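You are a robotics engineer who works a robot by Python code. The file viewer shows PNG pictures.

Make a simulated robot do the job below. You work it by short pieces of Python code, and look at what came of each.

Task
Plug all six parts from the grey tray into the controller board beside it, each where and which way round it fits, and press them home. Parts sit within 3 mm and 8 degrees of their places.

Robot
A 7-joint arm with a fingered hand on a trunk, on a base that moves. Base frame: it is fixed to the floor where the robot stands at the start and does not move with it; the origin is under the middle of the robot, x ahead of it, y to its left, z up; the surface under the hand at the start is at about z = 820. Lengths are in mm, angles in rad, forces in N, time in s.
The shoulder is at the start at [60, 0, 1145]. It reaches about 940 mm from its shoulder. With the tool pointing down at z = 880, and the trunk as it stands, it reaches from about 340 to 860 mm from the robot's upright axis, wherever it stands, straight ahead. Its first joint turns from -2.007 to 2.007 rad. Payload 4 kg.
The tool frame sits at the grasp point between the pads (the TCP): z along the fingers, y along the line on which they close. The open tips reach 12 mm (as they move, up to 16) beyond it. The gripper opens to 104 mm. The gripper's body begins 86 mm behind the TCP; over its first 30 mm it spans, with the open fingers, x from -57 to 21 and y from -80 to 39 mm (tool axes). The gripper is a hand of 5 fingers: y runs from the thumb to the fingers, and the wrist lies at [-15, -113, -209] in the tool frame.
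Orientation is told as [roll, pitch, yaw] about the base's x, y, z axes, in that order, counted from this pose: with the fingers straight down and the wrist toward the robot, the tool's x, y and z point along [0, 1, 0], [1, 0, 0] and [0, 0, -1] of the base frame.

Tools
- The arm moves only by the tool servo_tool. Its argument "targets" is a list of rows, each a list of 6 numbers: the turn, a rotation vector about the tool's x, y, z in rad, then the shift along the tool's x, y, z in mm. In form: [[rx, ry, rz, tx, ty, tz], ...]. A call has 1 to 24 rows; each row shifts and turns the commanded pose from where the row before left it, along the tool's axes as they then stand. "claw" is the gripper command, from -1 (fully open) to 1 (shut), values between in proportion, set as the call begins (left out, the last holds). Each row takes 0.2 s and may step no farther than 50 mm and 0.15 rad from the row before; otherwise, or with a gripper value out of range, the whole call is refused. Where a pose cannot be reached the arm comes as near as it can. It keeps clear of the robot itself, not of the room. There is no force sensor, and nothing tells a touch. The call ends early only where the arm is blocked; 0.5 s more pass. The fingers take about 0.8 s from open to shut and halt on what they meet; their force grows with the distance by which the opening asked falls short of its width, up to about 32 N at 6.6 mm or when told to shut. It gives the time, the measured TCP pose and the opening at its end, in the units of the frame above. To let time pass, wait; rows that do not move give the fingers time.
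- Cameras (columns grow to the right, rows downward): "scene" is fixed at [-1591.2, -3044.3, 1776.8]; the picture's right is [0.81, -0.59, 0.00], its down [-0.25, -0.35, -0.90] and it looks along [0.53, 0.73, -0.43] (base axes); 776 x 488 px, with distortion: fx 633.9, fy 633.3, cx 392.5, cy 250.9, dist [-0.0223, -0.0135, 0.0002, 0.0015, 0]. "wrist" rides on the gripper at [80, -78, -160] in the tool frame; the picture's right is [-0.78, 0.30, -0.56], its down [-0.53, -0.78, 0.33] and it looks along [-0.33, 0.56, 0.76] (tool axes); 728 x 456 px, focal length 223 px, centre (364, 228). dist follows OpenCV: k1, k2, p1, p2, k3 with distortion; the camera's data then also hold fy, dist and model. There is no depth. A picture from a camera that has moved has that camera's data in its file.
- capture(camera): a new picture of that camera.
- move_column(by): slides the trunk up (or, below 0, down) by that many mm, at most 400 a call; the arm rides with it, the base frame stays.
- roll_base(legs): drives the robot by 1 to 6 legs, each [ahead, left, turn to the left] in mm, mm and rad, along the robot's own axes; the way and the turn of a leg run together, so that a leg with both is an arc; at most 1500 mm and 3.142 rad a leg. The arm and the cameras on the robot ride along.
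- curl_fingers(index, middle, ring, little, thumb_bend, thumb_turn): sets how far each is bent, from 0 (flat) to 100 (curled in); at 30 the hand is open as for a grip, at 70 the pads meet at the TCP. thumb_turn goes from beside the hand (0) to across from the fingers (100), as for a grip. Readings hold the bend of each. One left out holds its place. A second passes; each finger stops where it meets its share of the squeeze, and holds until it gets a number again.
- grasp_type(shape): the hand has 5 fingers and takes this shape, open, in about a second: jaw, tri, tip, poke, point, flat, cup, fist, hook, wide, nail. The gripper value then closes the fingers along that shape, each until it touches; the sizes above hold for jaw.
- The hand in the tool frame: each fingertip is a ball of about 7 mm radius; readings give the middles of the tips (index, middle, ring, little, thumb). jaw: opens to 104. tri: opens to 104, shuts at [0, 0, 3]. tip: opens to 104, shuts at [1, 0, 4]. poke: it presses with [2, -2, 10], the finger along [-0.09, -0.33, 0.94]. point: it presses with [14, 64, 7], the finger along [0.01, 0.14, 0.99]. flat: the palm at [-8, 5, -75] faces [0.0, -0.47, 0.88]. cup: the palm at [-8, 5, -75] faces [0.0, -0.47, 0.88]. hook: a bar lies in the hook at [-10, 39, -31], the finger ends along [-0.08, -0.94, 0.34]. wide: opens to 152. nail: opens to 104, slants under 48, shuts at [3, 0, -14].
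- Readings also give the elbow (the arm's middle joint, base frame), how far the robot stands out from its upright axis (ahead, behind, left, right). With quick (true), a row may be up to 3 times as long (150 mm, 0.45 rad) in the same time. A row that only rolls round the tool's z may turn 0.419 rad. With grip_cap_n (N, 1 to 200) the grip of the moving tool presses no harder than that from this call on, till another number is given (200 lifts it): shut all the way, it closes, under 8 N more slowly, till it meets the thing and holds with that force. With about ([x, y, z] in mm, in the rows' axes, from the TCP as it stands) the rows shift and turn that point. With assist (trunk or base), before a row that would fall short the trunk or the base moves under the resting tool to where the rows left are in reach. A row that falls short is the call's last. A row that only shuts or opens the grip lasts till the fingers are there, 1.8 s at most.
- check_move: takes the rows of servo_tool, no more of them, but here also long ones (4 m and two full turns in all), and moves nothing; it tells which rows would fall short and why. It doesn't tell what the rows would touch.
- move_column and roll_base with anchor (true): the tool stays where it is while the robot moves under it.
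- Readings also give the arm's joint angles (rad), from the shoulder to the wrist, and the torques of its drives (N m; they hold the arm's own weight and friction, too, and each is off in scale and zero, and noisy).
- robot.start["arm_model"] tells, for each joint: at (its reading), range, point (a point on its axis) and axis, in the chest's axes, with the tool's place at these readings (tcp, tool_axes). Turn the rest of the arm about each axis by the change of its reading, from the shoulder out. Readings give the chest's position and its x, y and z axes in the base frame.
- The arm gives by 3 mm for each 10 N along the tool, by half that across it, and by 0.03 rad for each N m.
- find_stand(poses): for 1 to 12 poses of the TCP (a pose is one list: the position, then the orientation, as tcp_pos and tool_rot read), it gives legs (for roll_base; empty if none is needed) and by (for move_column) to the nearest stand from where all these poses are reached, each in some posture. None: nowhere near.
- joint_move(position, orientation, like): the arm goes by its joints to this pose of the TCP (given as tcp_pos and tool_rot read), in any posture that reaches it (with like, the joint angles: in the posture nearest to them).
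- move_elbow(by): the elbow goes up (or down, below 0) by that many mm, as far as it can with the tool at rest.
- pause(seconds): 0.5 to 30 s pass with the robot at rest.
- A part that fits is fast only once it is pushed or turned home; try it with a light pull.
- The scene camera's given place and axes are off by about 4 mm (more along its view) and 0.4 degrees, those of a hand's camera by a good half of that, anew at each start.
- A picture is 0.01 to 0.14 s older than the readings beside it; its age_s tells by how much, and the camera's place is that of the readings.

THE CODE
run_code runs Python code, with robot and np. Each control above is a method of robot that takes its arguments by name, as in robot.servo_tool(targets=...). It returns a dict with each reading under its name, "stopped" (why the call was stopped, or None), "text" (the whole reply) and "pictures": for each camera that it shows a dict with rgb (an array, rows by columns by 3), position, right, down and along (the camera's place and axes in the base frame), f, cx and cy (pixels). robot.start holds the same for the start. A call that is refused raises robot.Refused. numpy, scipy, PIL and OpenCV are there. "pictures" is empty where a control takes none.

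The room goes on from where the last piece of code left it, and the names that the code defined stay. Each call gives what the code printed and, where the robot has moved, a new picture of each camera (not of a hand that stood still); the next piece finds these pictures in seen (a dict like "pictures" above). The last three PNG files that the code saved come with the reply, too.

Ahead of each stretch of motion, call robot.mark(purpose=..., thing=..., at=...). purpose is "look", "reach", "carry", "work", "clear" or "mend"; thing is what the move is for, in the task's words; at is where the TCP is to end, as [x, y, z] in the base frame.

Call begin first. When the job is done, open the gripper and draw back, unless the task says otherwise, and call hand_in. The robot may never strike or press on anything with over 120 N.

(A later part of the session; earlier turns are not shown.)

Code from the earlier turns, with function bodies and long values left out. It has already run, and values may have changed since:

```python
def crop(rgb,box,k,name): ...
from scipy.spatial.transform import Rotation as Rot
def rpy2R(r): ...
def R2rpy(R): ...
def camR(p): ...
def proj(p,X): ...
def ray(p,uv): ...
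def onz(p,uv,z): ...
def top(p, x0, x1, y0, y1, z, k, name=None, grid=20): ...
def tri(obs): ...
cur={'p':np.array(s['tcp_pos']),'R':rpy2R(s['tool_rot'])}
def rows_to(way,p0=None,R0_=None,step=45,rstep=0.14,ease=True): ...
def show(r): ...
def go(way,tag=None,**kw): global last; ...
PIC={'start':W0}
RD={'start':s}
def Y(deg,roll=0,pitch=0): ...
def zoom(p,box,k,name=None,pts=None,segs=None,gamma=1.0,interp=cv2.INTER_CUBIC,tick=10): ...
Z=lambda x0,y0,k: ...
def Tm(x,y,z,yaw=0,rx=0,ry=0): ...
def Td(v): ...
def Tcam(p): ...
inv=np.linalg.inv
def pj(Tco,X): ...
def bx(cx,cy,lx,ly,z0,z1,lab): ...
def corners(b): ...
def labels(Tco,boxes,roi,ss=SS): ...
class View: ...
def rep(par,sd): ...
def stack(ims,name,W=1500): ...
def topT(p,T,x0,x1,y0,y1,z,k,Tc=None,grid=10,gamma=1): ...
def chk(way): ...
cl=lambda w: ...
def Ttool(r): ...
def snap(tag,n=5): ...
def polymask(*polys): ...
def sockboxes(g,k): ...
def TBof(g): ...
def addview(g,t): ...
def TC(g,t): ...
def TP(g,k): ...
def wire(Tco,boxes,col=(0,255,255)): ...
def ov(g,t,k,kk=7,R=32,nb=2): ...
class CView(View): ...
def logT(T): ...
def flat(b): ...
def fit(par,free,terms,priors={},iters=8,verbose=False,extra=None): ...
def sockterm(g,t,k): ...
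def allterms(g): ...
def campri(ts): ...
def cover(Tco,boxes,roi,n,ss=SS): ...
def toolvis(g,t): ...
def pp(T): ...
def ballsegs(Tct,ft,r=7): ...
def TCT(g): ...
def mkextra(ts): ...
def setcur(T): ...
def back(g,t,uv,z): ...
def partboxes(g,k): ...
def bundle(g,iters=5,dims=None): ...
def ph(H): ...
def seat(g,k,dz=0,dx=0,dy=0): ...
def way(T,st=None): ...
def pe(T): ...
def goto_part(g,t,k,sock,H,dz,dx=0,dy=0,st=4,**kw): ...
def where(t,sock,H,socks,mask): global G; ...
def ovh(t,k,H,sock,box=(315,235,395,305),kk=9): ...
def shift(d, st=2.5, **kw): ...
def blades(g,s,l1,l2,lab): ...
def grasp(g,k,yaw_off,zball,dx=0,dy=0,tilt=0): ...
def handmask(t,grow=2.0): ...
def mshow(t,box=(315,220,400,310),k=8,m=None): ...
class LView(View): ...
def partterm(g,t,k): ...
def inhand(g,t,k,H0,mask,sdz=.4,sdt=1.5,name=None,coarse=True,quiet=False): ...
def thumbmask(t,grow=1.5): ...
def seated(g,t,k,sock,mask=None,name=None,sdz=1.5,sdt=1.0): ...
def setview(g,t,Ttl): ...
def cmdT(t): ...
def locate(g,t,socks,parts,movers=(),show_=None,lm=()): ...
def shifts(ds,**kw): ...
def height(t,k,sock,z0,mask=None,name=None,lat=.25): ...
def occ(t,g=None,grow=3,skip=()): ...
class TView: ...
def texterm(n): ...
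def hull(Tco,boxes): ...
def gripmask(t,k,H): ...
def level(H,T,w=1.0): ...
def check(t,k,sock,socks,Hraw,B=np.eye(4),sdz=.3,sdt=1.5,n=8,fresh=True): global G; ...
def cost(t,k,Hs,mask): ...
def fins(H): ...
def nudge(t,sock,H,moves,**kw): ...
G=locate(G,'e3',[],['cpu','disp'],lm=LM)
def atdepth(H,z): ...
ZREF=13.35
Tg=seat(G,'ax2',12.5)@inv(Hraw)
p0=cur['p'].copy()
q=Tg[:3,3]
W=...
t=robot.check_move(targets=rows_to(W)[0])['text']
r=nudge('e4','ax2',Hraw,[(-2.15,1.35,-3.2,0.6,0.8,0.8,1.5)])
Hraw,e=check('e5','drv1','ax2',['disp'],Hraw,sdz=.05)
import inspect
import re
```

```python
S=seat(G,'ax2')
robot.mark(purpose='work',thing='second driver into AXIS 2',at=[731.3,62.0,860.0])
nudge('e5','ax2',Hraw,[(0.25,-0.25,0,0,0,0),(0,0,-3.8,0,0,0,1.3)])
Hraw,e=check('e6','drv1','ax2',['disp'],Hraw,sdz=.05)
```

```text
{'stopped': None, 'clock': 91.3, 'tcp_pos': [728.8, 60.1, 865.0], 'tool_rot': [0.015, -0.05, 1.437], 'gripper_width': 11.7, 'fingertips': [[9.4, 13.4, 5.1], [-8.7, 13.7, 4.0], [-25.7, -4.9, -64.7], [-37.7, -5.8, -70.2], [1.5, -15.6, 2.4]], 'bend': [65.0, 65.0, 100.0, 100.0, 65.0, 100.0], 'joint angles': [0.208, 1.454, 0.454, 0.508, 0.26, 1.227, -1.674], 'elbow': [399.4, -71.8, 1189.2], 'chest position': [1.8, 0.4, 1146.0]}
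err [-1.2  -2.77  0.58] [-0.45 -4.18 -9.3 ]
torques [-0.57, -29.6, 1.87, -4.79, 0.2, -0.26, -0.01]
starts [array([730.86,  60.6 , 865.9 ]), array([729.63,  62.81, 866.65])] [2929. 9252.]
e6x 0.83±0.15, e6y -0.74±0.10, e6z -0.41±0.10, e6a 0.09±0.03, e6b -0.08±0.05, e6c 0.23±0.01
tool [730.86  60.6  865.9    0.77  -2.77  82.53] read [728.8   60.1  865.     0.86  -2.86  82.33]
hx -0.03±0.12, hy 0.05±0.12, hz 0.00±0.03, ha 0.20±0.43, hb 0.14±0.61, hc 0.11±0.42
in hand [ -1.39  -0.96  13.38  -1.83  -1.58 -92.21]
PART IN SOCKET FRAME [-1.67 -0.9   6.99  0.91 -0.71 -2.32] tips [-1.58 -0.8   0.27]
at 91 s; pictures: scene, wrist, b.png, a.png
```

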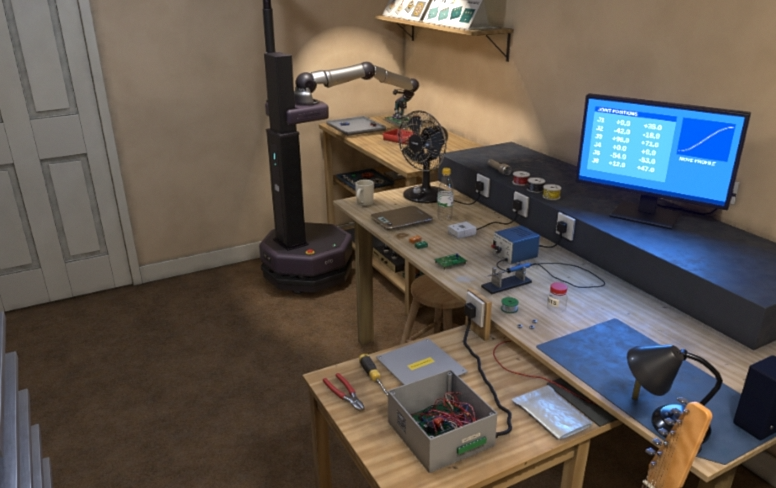

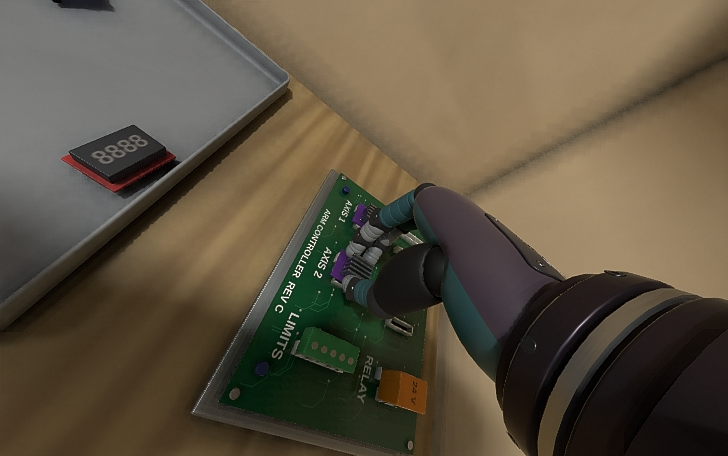

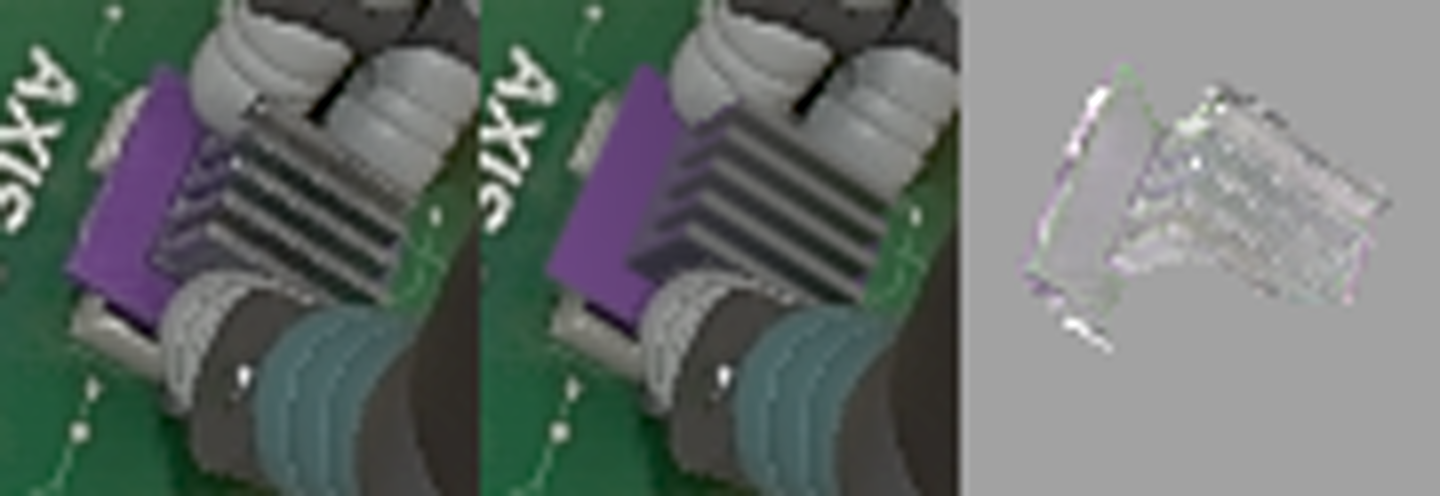

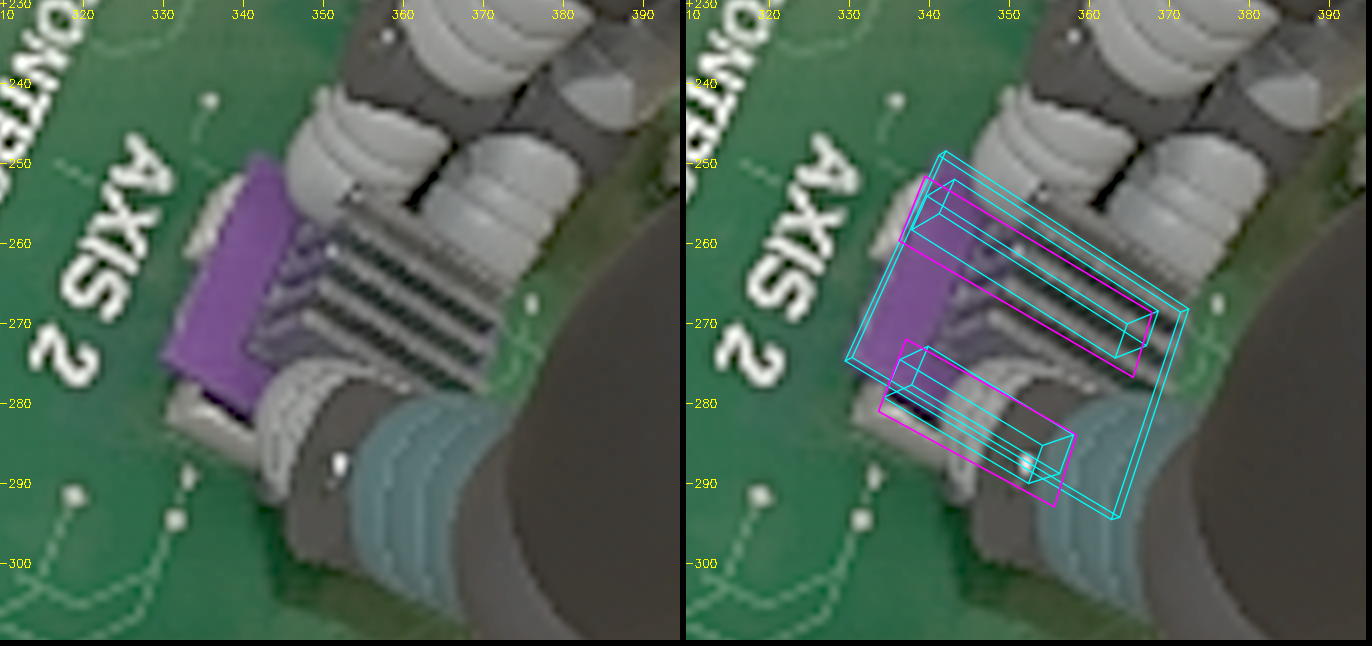

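```python
H6=Hraw.copy()
r=inhand(G,'e5','drv1',H6,gripmask('e5','drv1',H6),sdz=.05,sdt=1.5,name='c.png')
H5=r[0] if isinstance(r,tuple) else r
print(type(r))
ph('H5',H5) if False else print(np.round(H5,2))
print(np.round(H6,2))
for t in ['e4','e5','e6']:
    print(t,RD[t].get('fingertips'),RD[t].get('tcp_pos'),RD[t].get('tool_rot'),RD[t].get('joint angles'))
    print([k for k in RD[t].keys()])
a=zoom(PIC['e5'],(315,235,390,305),9); b=zoom(PIC['e6'],(315,235,390,305),9)
stack([a,b],'a.png')
```

```text
hx 0.93±0.12, hy -0.16±0.13, hz 0.00±0.05, ha -0.96±0.46, hb -0.28±0.62, hc 2.42±0.42
<class 'numpy.ndarray'>
[[-1.    0.    0.03 -2.31]
 [ 0.    1.    0.05 -1.15]
 [-0.03  0.05 -1.   13.35]
 [ 0.    0.    0.    1.  ]]
[[-1.   -0.04  0.03 -1.39]
 [-0.04  1.    0.03 -0.96]
 [-0.03  0.03 -1.   13.38]
 [ 0.    0.    0.    1.  ]]
e4 [[9.4, 13.4, 5.1], [-8.9, 14.2, 4.1], [-25.7, -4.9, -64.7], [-37.7, -5.8, -70.2], [-0.1, -15.8, 2.8]] [732.6, 59.4, 870.8] [0.002, -0.036, 1.424] [0.209, 1.429, 0.449, 0.536, 0.257, 1.199, -1.66]
['stopped', 'text', 'clock', 'tcp_pos', 'tool_rot', 'gripper_width', 'shape', 'bend', 'fingertips', 'joint angles', 'joint torques', 'elbow', "joints allow a turn about the tool's z of", 'trunk travel left (down, up)', 'robot x, y, heading', 'stands out', 'chest position', 'chest axes', 'cmd']
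e5 [[9.4, 13.4, 5.1], [-8.9, 14.2, 4.1], [-25.7, -4.9, -64.7], [-37.7, -5.8, -70.2], [-0.1, -15.8, 2.8]] [731.5, 61.1, 867.4] [0.016, -0.052, 1.441] [0.206, 1.45, 0.456, 0.51, 0.26, 1.227, -1.67]
['stopped', 'text', 'clock', 'tcp_pos', 'tool_rot', 'gripper_width', 'shape', 'bend', 'fingertips', 'joint angles', 'joint torques', 'elbow', "joints allow a turn about the tool's z of", 'trunk travel left (down, up)', 'robot x, y, heading', 'stands out', 'chest position', 'chest axes', 'cmd']
e6 [[9.4, 13.4, 5.1], [-8.7, 13.7, 4.0], [-25.7, -4.9, -64.7], [-37.7, -5.8, -70.2], [1.5, -15.6, 2.4]] [728.8, 60.1, 865.0] [0.015, -0.05, 1.437] [0.208, 1.454, 0.454, 0.508, 0.26, 1.227, -1.674]
['stopped', 'text', 'clock', 'tcp_pos', 'tool_rot', 'gripper_width', 'shape', 'bend', 'fingertips', 'joint angles', 'joint torques', 'elbow', "joints allow a turn about the tool's z of", 'trunk travel left (down, up)', 'robot x, y, heading', 'stands out', 'chest position', 'chest axes', 'cmd']
at 91 s; pictures: c.png, a.png
```

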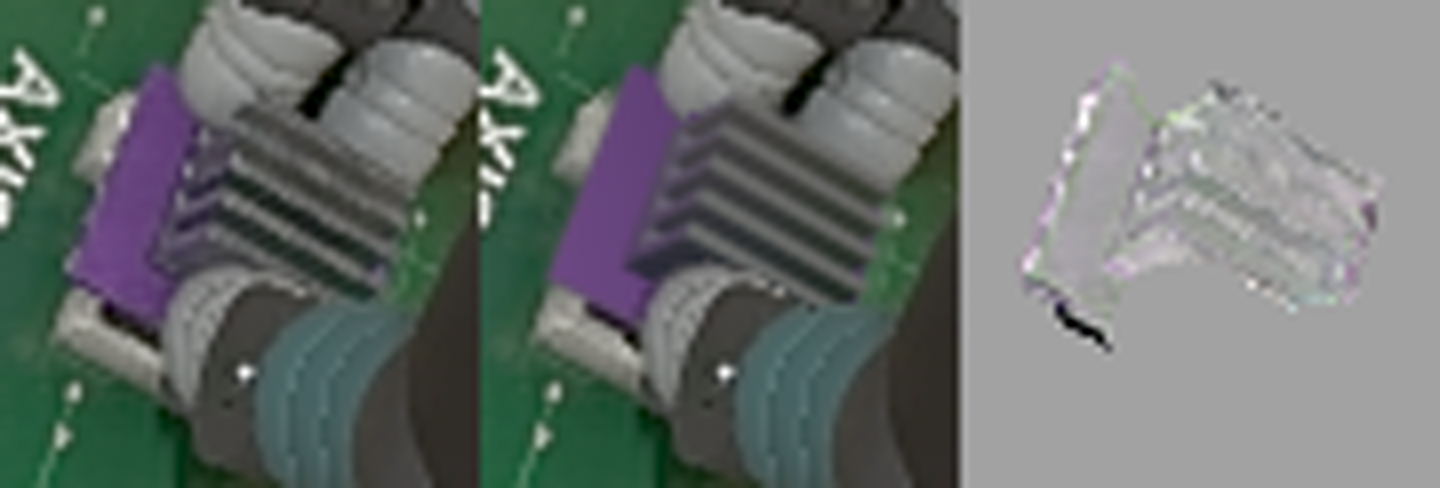

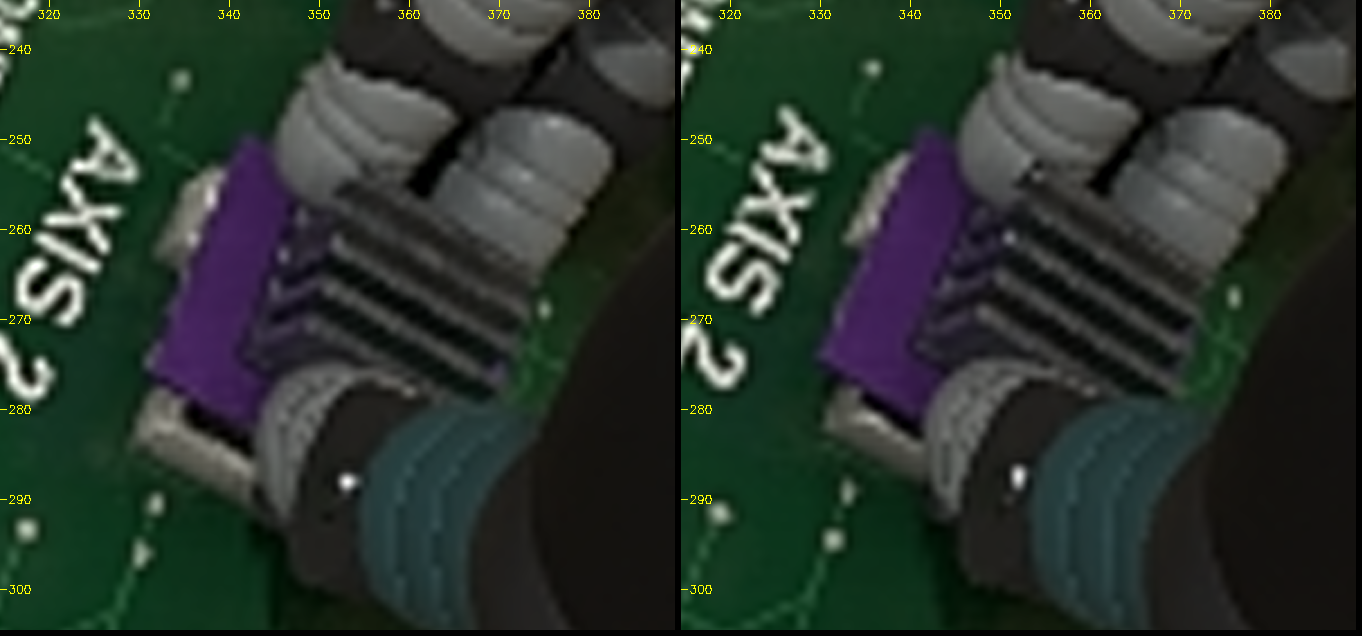

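```python
TB=TBof(G)
for t in ['d%d'%i for i in range(4,25)]+['e1','e2','e3','e4','e5','e6']:
    if t not in RD: continue
    Tv=toolvis(G,t); c=RD[t]['cmd']
    cp=c['p'] if isinstance(c,dict) else (c[0] if isinstance(c,tuple) else c[:3,3])
    cR=c['R'] if isinstance(c,dict) else (c[1] if isinstance(c,tuple) else c[:3,:3])
    d=TB[:3,:3].T@(Tv[:3,3]-cp); rv=np.degrees(TB[:3,:3].T@Rot.from_matrix(Tv[:3,:3]@cR.T).as_rotvec())
    print(t,'cmdB',np.round(TB[:3,:3].T@(cp-TB[:3,3]),1),'vis-cmd',np.round(d,1),np.round(rv,2),'tq',RD[t]['joint torques'],'th',RD[t]['fingertips'][4])
```

```text
d4 cmdB [-331.4   14.4   -2.3] vis-cmd [-0.2  0.6  0.3] [0.22 0.17 0.31] tq [-0.82, -17.43, 2.67, 0.03, -0.2, -0.46, -0.03] th [-2.4, -16.0, 2.0]
d5 cmdB [-33.4  66.6  25.7] vis-cmd [ 0.6 -0.5  0.2] [-0.11 -0.37  0.2 ] tq [0.08, -34.61, 3.05, -5.79, 0.65, -0.32, -0.01] th [-0.7, -15.7, 1.3]
d6 cmdB [-34.3  65.7  21.5] vis-cmd [ 0.1 -0.2  0.5] [-0.23 -0.06 -0.39] tq [-0.2, -34.2, 2.74, -5.67, 0.73, -0.22, 0.0] th [-0.9, -15.7, 3.4]
d7 cmdB [-34.7  66.2  16.6] vis-cmd [ 0.1 -0.2  3.1] [-0.01  0.   -0.08] tq [-0.89, -29.41, 1.94, -5.1, 0.22, -0.68, -0.09] th [-1.2, -16.1, 2.9]
d8 cmdB [-35.   66.3  18.3] vis-cmd [ 0.7 -0.4  1.8] [ 0.23 -0.05  0.33] tq [-0.37, -32.94, 2.36, -5.89, 0.44, -0.31, 0.02] th [-1.2, -16.1, 2.9]
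d9 cmdB [-35.5  66.1  21.1] vis-cmd [ 0.8 -0.1  0.3] [0.08 0.01 0.33] tq [0.57, -34.77, 2.53, -5.61, 0.64, -0.14, 0.05] th [-3.1, -16.1, 3.0]
d10 cmdB [-36.3  66.4  17.3] vis-cmd [ 0.9 -0.3  2.4] [ 0.07 -0.04  0.44] tq [-1.15, -29.61, 2.21, -4.78, 0.33, -0.06, -0.02] th [-1.8, -15.1, 2.7]
d11 cmdB [-34.8  66.5  18.2] vis-cmd [ 1.  -0.6  1.2] [ 0.1  -0.06  0.32] tq [-1.81, -31.3, 2.76, -5.34, 0.66, -0.48, 0.02] th [-1.2, -16.5, 3.0]
d12 cmdB [-33.3  66.8  18.5] vis-cmd [-0.2 -0.8  0.9] [-0.01  0.04  0.35] tq [-1.92, -32.43, 3.27, -5.76, 0.87, -0.52, 0.0] th [-1.2, -16.5, 3.0]
d13 cmdB [-33.   66.9  19.5] vis-cmd [-0.3 -0.9 -0. ] [-0.01  0.05 -0.03] tq [-1.82, -32.54, 3.43, -5.61, 0.95, -0.61, -0.02] th [-1.2, -16.5, 3.0]
d14 cmdB [-33.   67.1  21.3] vis-cmd [-0.3 -1.1 -1.7] [-0.04  0.07 -0.01] tq [-1.54, -35.51, 3.57, -5.91, 1.09, -0.54, 0.05] th [-1.2, -16.5, 3.0]
d15 cmdB [-32.9  67.5  23.1] vis-cmd [-0.3 -0.1 -0.7] [0.05 0.43 0.23] tq [0.06, -34.8, 3.16, -5.75, 0.76, -0.2, -0.02] th [0.9, -15.2, 2.9]
d16 cmdB [-31.7  66.3  21.7] vis-cmd [ 0.3 -0.2  0. ] [0.1  0.32 0.14] tq [-1.25, -33.86, 2.67, -5.81, 0.76, 0.0, 0.01] th [0.9, -16.7, 3.1]
d17 cmdB [-31.6  66.7  21.7] vis-cmd [ 0.5 -0.3  0.2] [0.02 0.42 0.26] tq [-0.43, -34.61, 2.93, -5.83, 0.69, -0.14, 0.02] th [-1.3, -17.2, 2.9]
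d18 cmdB [-32.7  67.9  20.2] vis-cmd [ 0.6 -1.4  0.6] [0.04 0.38 0.42] tq [-1.74, -33.27, 3.04, -4.87, 0.69, -0.13, 0.07] th [-0.5, -18.4, 2.6]
d19 cmdB [-36.5  67.   18.5] vis-cmd [ 1.6 -0.4  0.8] [0.17 0.12 0.35] tq [-2.08, -30.77, 3.49, -3.37, 0.56, 0.35, 0.11] th [-1.7, -17.5, 2.5]
d20 cmdB [-37.   66.8  20.7] vis-cmd [ 1.4 -0.3 -1.1] [0.16 0.21 0.4 ] tq [-2.07, -32.37, 3.63, -4.94, 0.77, 0.44, 0.19] th [-1.4, -17.1, 2.1]
d21 cmdB [-35.4  66.9  16.3] vis-cmd [1.1 0.1 2.6] [0.1  0.08 0.29] tq [-2.22, -28.15, 2.32, -3.66, 0.4, 0.16, 0.09] th [-1.0, -17.8, 3.2]
d22 cmdB [-34.8  66.9   3.3] vis-cmd [1.1 0.1 9.9] [0.39 0.1  0.29] tq [-1.42, -18.12, 0.22, -1.63, -0.94, -1.38, -0.24] th [-0.3, -16.9, 3.4]
d23 cmdB [-34.8  66.9   0.8] vis-cmd [ 0.6  0.2 12.3] [0.44 0.14 0.32] tq [-1.28, -15.71, 0.09, -0.82, -1.04, -1.7, -0.37] th [-0.3, -16.9, 3.4]
d24 cmdB [-34.3  66.9  13.6] vis-cmd [-0.2  0.4 -0.2] [0.16 0.24 0.29] tq [-0.41, -34.54, 2.84, -6.04, 0.69, -0.15, 0.02] th [-0.8, -22.0, 3.4]
e1 cmdB [-215.9   61.3   18. ] vis-cmd [ 0.2  1.1 -0.1] [-0.3  -0.18  0.  ] tq [-0.89, -24.47, 3.88, -3.62, 0.13, -0.1, 0.09] th [0.1, -19.9, 2.8]
e2 cmdB [-215.9   61.1   -2. ] vis-cmd [-1.  -0.   0.2] [0.43 0.1  0.06] tq [0.32, -24.22, 4.24, -3.22, -0.02, -0.49, 0.0] th [0.1, -19.9, 2.8]
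e3 cmdB [-214.4   60.4   -2. ] vis-cmd [-0.5  0.4  0.7] [0.38 0.1  0.06] tq [-0.06, -23.81, 4.01, -3.49, 0.08, -0.37, 0.0] th [-1.9, -15.4, 2.9]
e4 cmdB [-34.9  -0.6  25.9] vis-cmd [ 2.  -1.3 -0.7] [-0.27 -0.18 -0.36] tq [-0.64, -33.86, 2.8, -5.76, 0.73, -0.15, -0.02] th [-0.1, -15.8, 2.8]
e5 cmdB [-36.8   0.5  22.7] vis-cmd [ 1.7 -1.  -1.4] [-0.05 -0.31 -0.27] tq [-0.38, -34.28, 2.85, -5.34, 0.67, 0.07, 0.05] th [-0.1, -15.8, 2.8]
e6 cmdB [-36.5   0.3  18.9] vis-cmd [ 1.2 -2.1  1.5] [-0.09 -0.33 -0.35] tq [-0.57, -29.6, 1.87, -4.79, 0.2, -0.26, -0.01] th [1.5, -15.6, 2.4]
at 91 s; pictures: none, as the robot has not moved
```

```python
ims=[]
for t in ['e5','e6']:
    ims.append(zoom(PIC[t],(324,243,356,293),14,gamma=0.6))
for t in ['d7','d21']:
    ims.append(zoom(PIC[t],(324,243,356,293),14,gamma=0.6))
stack(ims,'a.png',W=1900)
print(height('e6','drv1','ax2',7.0))
```

```text
e6 height hx -0.07±0.08, hy 0.05±0.08, hz 7.18±0.26, ha -1.21±0.40, hb -0.28±0.46, hc 0.46±0.57
7.1815460498860135
at 91 s; pictures: a.png
```

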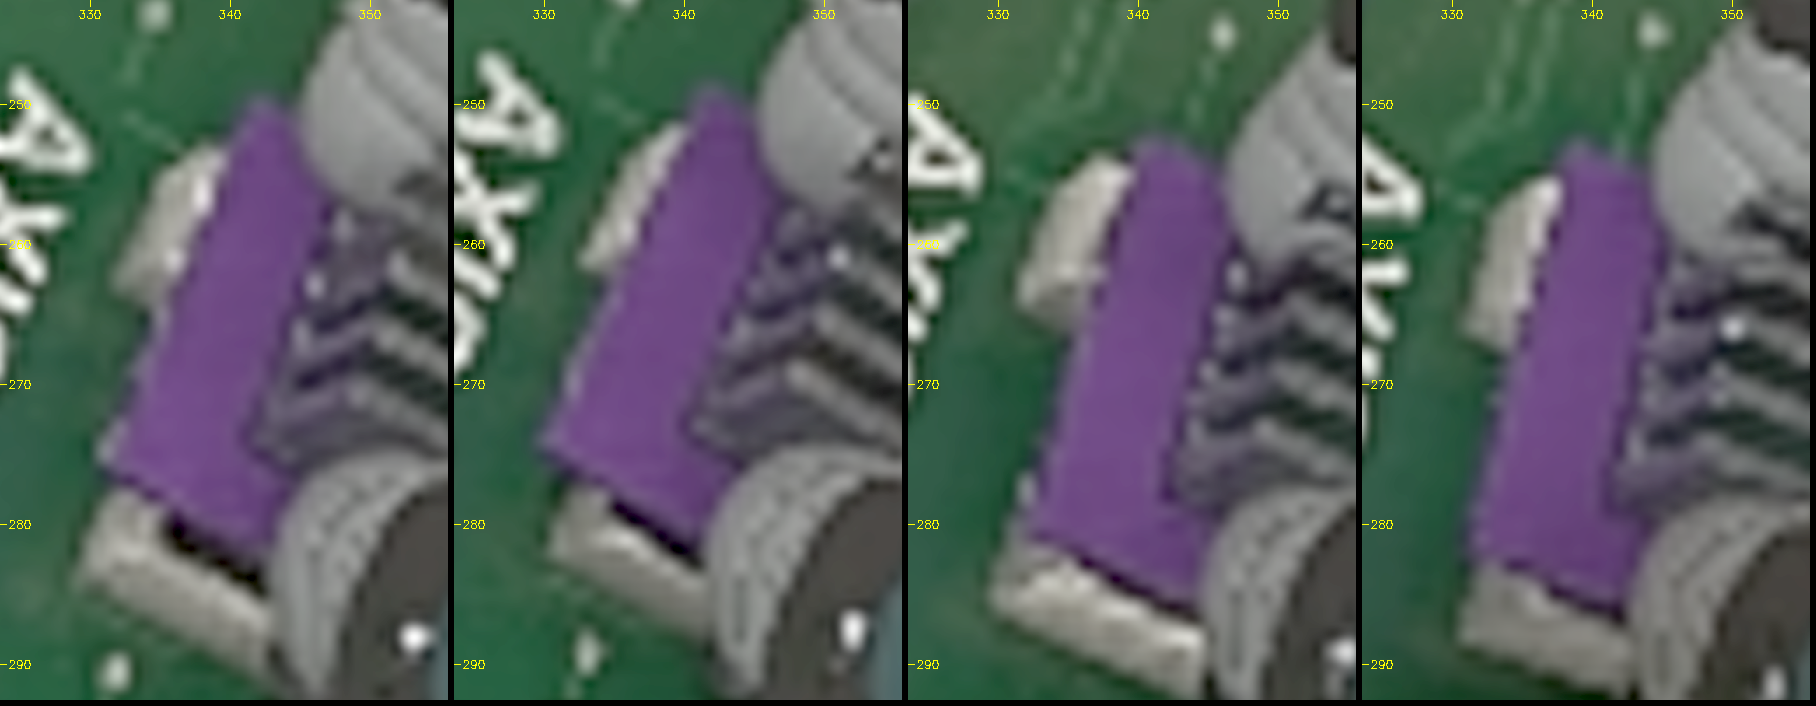

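```python
print(height('e6','drv1','ax2',7.0,name='a.png'))
print(height('e6','drv1','ax2',9.5,name='b.png'))
import dis
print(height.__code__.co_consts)
```

```text
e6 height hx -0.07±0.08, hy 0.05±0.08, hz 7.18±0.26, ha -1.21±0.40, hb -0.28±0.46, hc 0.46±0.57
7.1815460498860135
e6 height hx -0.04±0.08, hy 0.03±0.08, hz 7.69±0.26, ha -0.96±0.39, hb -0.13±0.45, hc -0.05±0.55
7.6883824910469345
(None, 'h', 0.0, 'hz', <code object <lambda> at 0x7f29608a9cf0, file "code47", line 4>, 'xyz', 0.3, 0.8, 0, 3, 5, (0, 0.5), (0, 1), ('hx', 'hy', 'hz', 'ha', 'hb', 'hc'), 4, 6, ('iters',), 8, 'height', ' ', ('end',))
at 91 s; pictures: a.png, b.png
```

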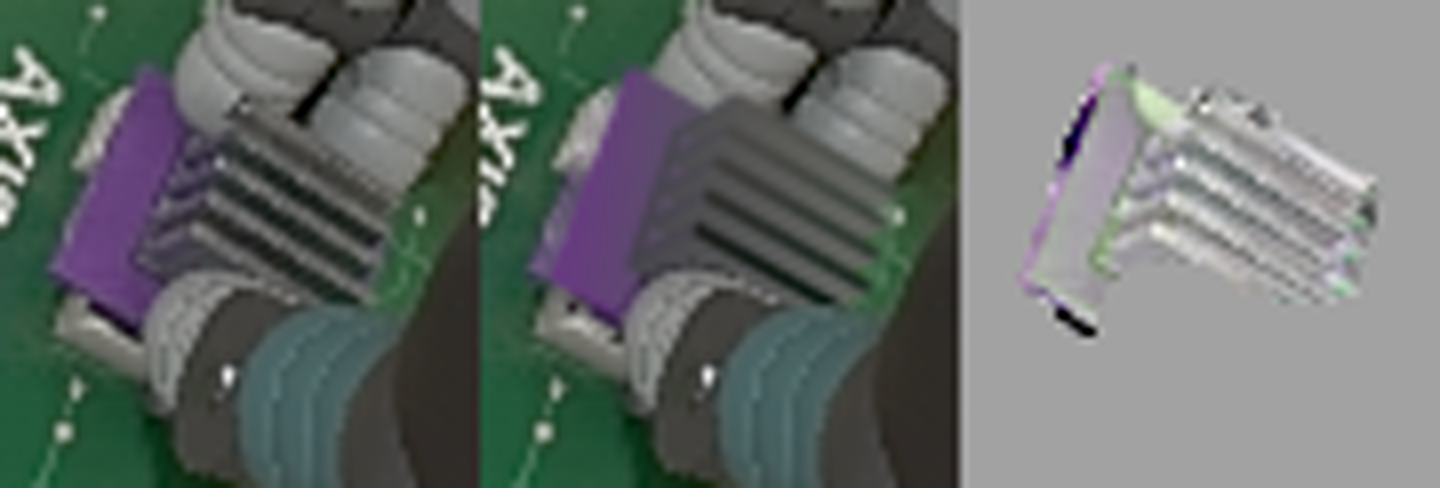

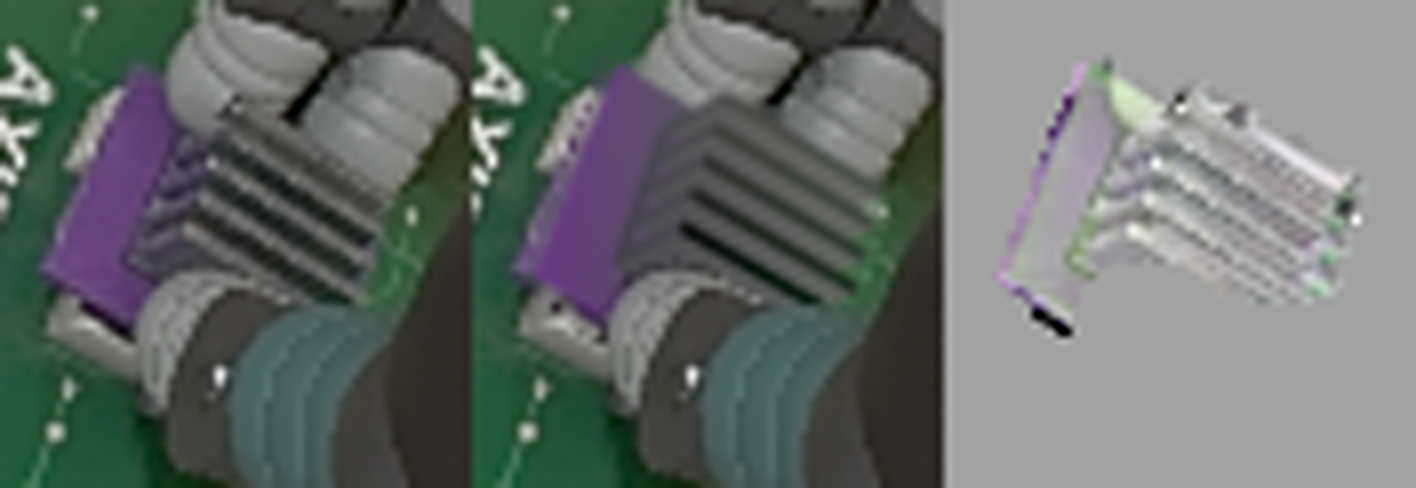

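```python
nudge('e6','ax2',Hraw,[(0,0,3.2,0,0,0),(0.7,0.1,1.1,-0.6,3.4,1.9)])
Hraw,e=check('e7','drv1','ax2',['disp'],Hraw,sdz=.05)
print(RD['e7']['fingertips'])
```

```text
{'stopped': None, 'clock': 92.7, 'tcp_pos': [734.2, 61.4, 866.7], 'tool_rot': [0.072, -0.04, 1.476], 'gripper_width': 10.9, 'fingertips': [[8.4, 12.5, 5.9], [-7.3, 14.3, 4.0], [-25.7, -4.9, -64.7], [-37.7, -5.8, -70.2], [0.0, -14.9, 3.0]], 'bend': [65.0, 64.0, 100.0, 100.0, 65.0, 100.0], 'joint angles': [0.133, 1.592, 0.44, 0.19, 0.244, 1.452, -1.614], 'elbow': [402.7, -46.3, 1138.0], 'chest position': [2.0, 2.1, 1146.2]}
err [ 2.29 -1.52 -2.05] [-1.25 -6.71 -0.84]
torques [0.67, -34.42, 1.2, -6.35, 0.21, 0.02, 0.06]
starts [array([733.71,  61.64, 866.68]), array([732.73,  63.62, 867.38])] [3049. 9501.]
e7x 0.57±0.17, e7y -1.03±0.10, e7z -0.67±0.10, e7a 0.13±0.03, e7b -0.11±0.05, e7c 0.15±0.01
tool [733.71  61.64 866.68   4.21  -2.18  84.68] read [734.2   61.4  866.7    4.13  -2.29  84.57]
hx -0.02±0.11, hy -0.01±0.10, hz 0.00±0.03, ha -0.03±0.36, hb 0.13±0.54, hc 0.02±0.38
in hand [ -1.66  -1.31  13.36  -2.27  -0.94 -89.27]
PART IN SOCKET FRAME [ 0.51  0.04  7.72 -0.03  3.24  2.93] tips [0.13 0.02 1.01]
[[8.4, 12.5, 5.9], [-7.3, 14.3, 4.0], [-25.7, -4.9, -64.7], [-37.7, -5.8, -70.2], [0.0, -14.9, 3.0]]
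at 93 s; pictures: scene, wrist, b.png, a.png
```

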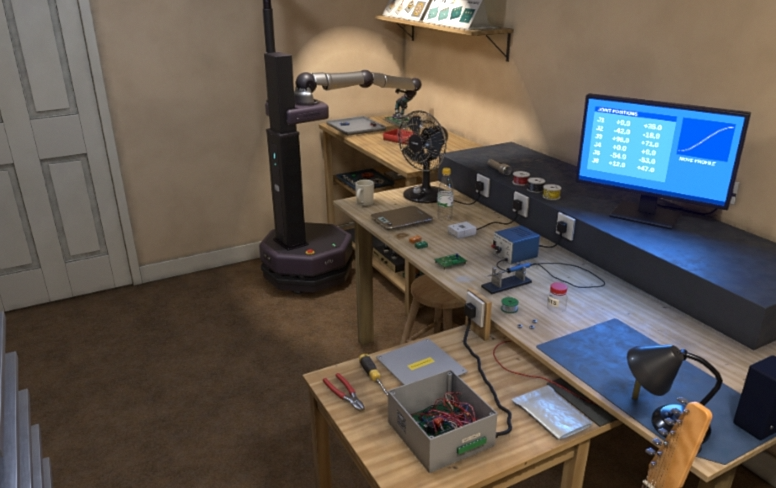

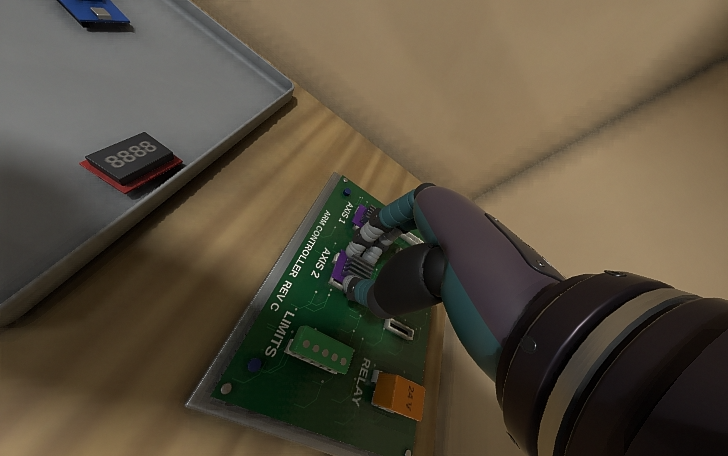

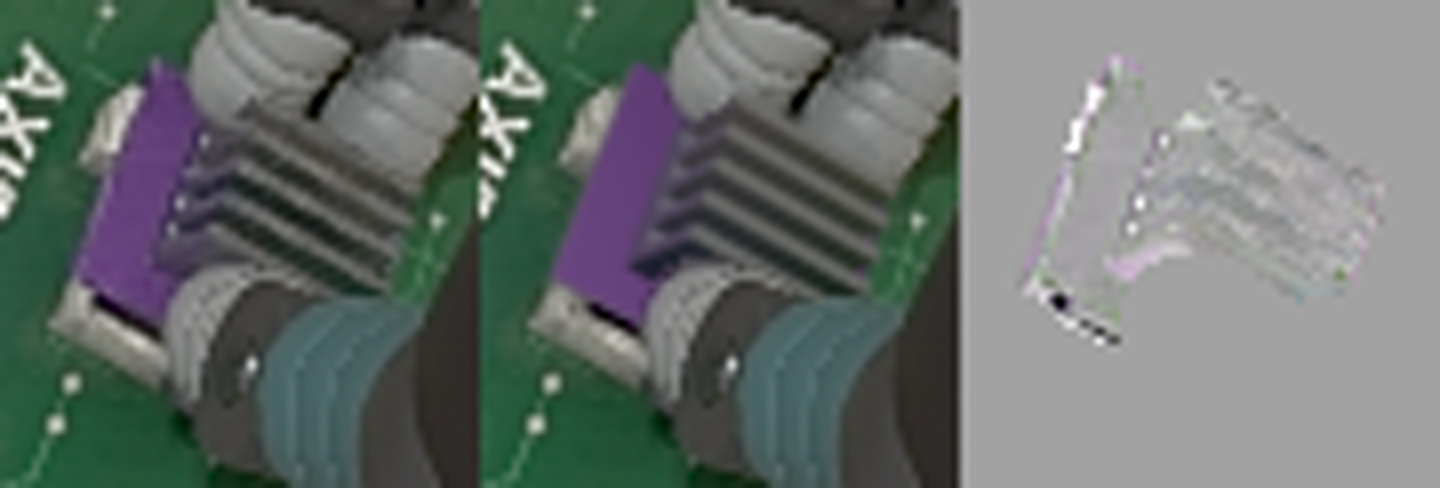

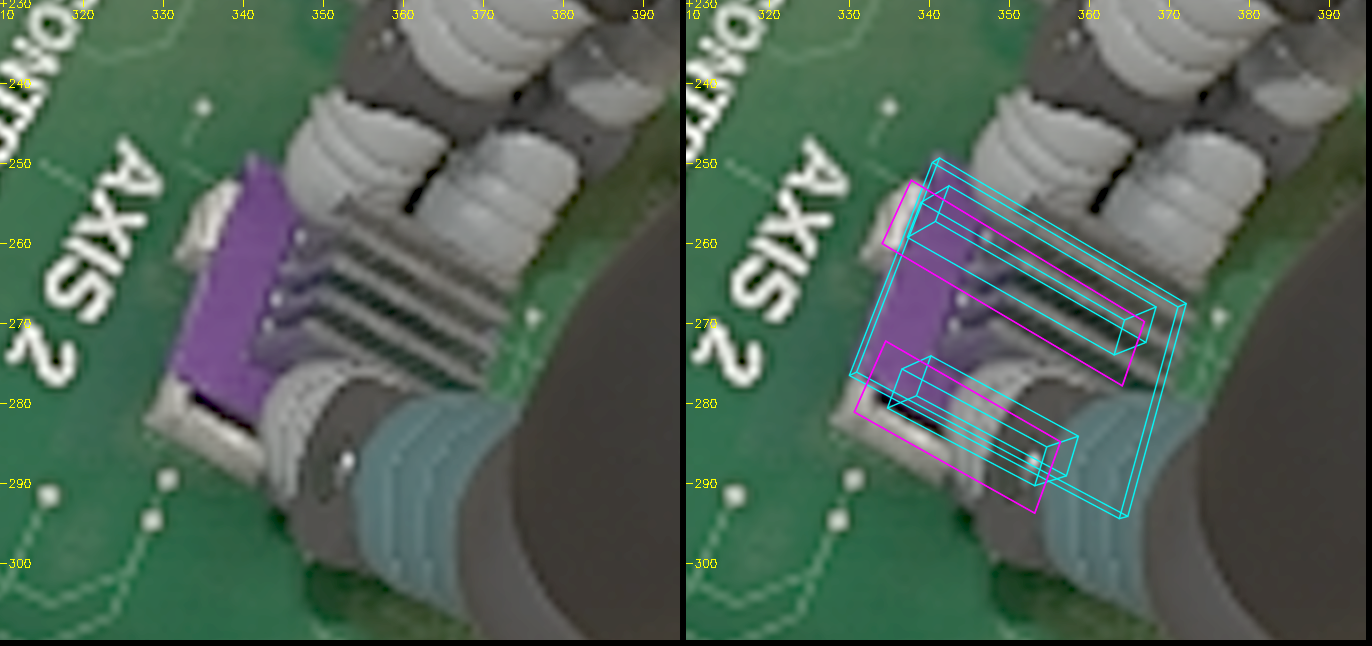

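```python
nudge('e7','ax2',Hraw,[(-0.9,0.0,0,0,0,-2.8),(0,0,-3.4,0,0,0,1.2)])
Hraw,e=check('e8','drv1','ax2',['disp'],Hraw,sdz=.05)
print(RD['e8']['fingertips'])
```

```text
{'stopped': None, 'clock': 93.8, 'tcp_pos': [730.8, 60.8, 865.2], 'tool_rot': [0.078, -0.04, 1.424], 'gripper_width': 10.9, 'fingertips': [[9.2, 13.3, 4.5], [-7.3, 14.3, 4.0], [-25.7, -4.9, -64.7], [-37.7, -5.8, -70.2], [0.0, -14.9, 3.0]], 'bend': [65.0, 64.0, 100.0, 100.0, 65.0, 100.0], 'joint angles': [0.168, 1.525, 0.442, 0.344, 0.251, 1.346, -1.597], 'elbow': [405.0, -58.5, 1159.3], 'chest position': [1.8, 2.1, 1146.2]}
err [-0.25 -2.24 -0.15] [-0.72 -0.71 -3.73]
torques [1.35, -32.53, 1.16, -5.96, 0.03, -0.09, -0.04]
starts [array([732.  ,  61.7 , 865.41]), array([732.  ,  61.7 , 865.41])] [3020. 3020.]
e8x 1.10±0.16, e8y 0.86±0.10, e8z 0.41±0.10, e8a 0.00±0.03, e8b 0.00±0.05, e8c 0.09±0.01
tool [732.    61.7  865.41   4.37  -2.21  81.73] read [730.8   60.8  865.2    4.47  -2.29  81.59]
hx -0.00±0.12, hy -0.01±0.11, hz 0.00±0.03, ha -0.01±0.38, hb 0.02±0.54, hc 0.00±0.37
in hand [ -1.94  -0.83  13.37  -2.13  -0.89 -87.45]
PART IN SOCKET FRAME [-0.98  0.32  6.43  0.28  3.37  1.83] tips [-1.38  0.34 -0.27]
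[[9.2, 13.3, 4.5], [-7.3, 14.3, 4.0], [-25.7, -4.9, -64.7], [-37.7, -5.8, -70.2], [0.0, -14.9, 3.0]]
at 94 s; pictures: scene, wrist, b.png, a.png
```

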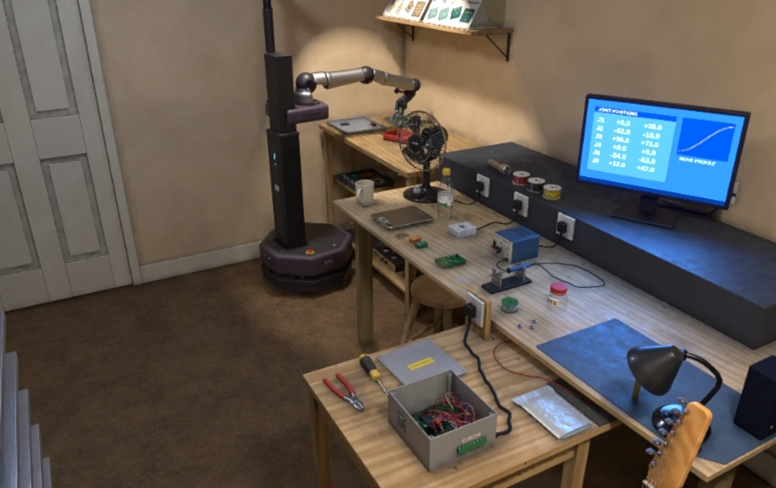

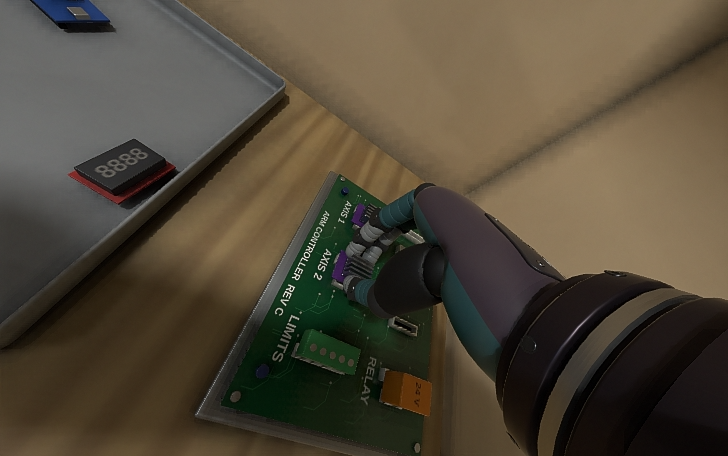

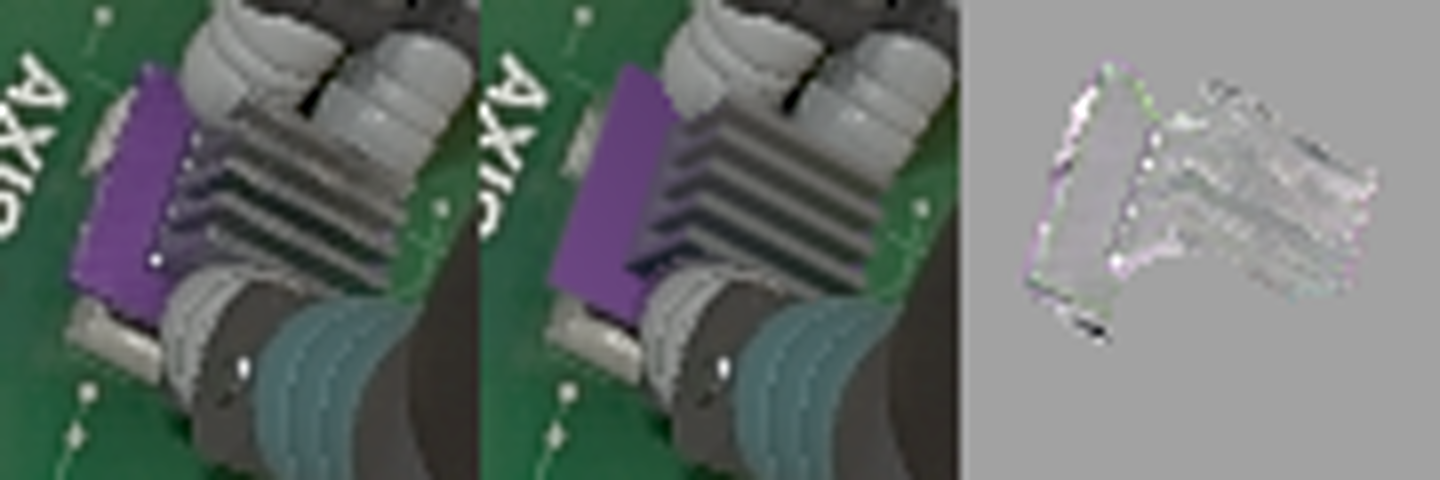

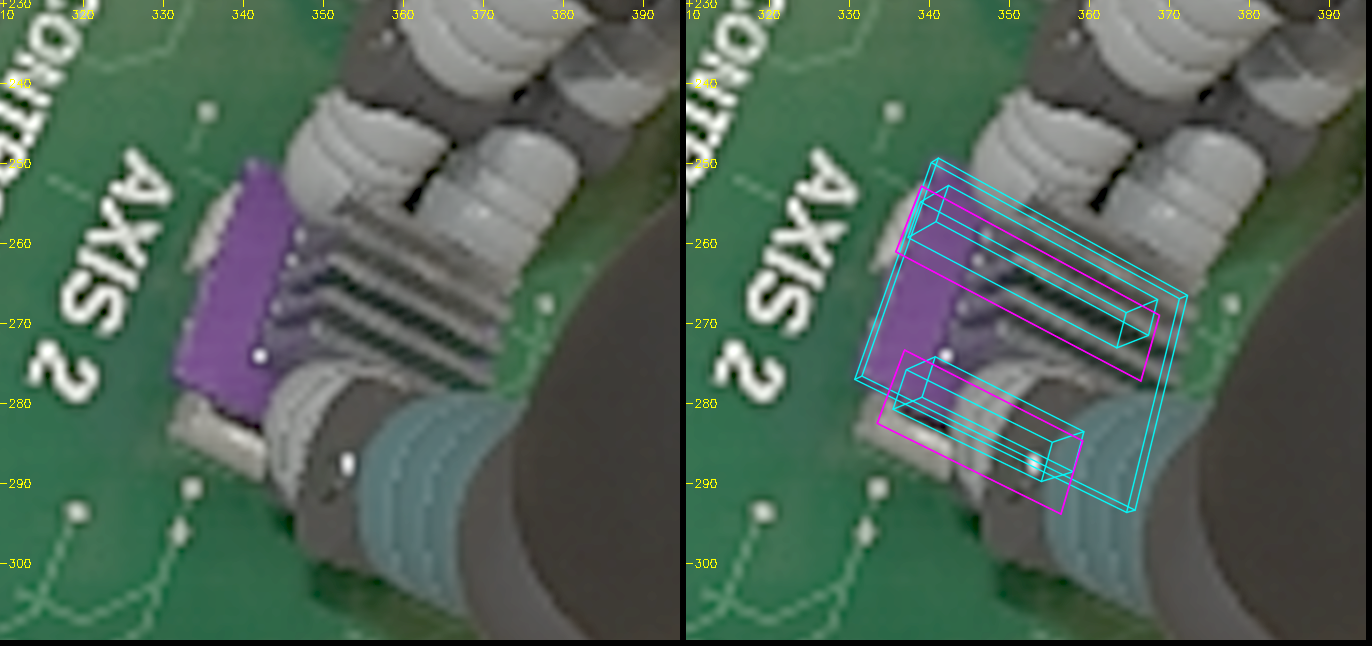

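```python
nudge('e8','ax2',Hraw,[(1.5,-0.2,0,0,0,-0.6),(0.6,0,-0.9,0,-1.1,0),(0,0,-1.0,0,-1.1,0),(0,0,-1.1,0,-1.0,0)])
Hraw,e=check('e9','drv1','ax2',['disp'],Hraw,sdz=.05)
print(RD['e9']['fingertips'])
```

```text
{'stopped': None, 'clock': 95.2, 'tcp_pos': [732.2, 60.8, 864.6], 'tool_rot': [0.028, -0.041, 1.419], 'gripper_width': 10.9, 'fingertips': [[9.2, 13.3, 4.5], [-7.3, 14.3, 4.0], [-25.7, -4.9, -64.7], [-37.7, -5.8, -70.2], [0.0, -14.9, 3.0]], 'bend': [65.0, 64.0, 100.0, 100.0, 65.0, 100.0], 'joint angles': [0.197, 1.468, 0.449, 0.478, 0.257, 1.237, -1.642], 'elbow': [401.5, -68.7, 1182.9], 'chest position': [2.1, 0.4, 1144.7]}
err [ 0.2  -1.92  2.31] [-0.13  5.15 -0.32]
torques [2.41, -30.42, 0.97, -4.86, -0.45, -0.88, -0.21]
starts [array([732.65,  61.72, 864.39]), array([732.65,  61.72, 864.39])] [2942. 2942.]
e9x 1.28±0.15, e9y -0.15±0.09, e9z 0.01±0.10, e9a 0.04±0.03, e9b -0.05±0.05, e9c 0.14±0.01
tool [732.65  61.72 864.39   1.47  -2.32  81.46] read [732.2   60.8  864.6    1.6   -2.35  81.3 ]
hx -0.03±0.12, hy -0.03±0.10, hz 0.00±0.03, ha -0.10±0.37, hb 0.27±0.58, hc 0.04±0.38
in hand [ -1.63  -0.83  13.37  -2.64   0.09 -89.19]
PART IN SOCKET FRAME [ 0.02  0.44  5.48 -0.31  1.53 -0.26] tips [-0.16  0.41 -1.24]
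[[9.2, 13.3, 4.5], [-7.3, 14.3, 4.0], [-25.7, -4.9, -64.7], [-37.7, -5.8, -70.2], [0.0, -14.9, 3.0]]
at 95 s; pictures: scene, wrist, b.png, a.png
```

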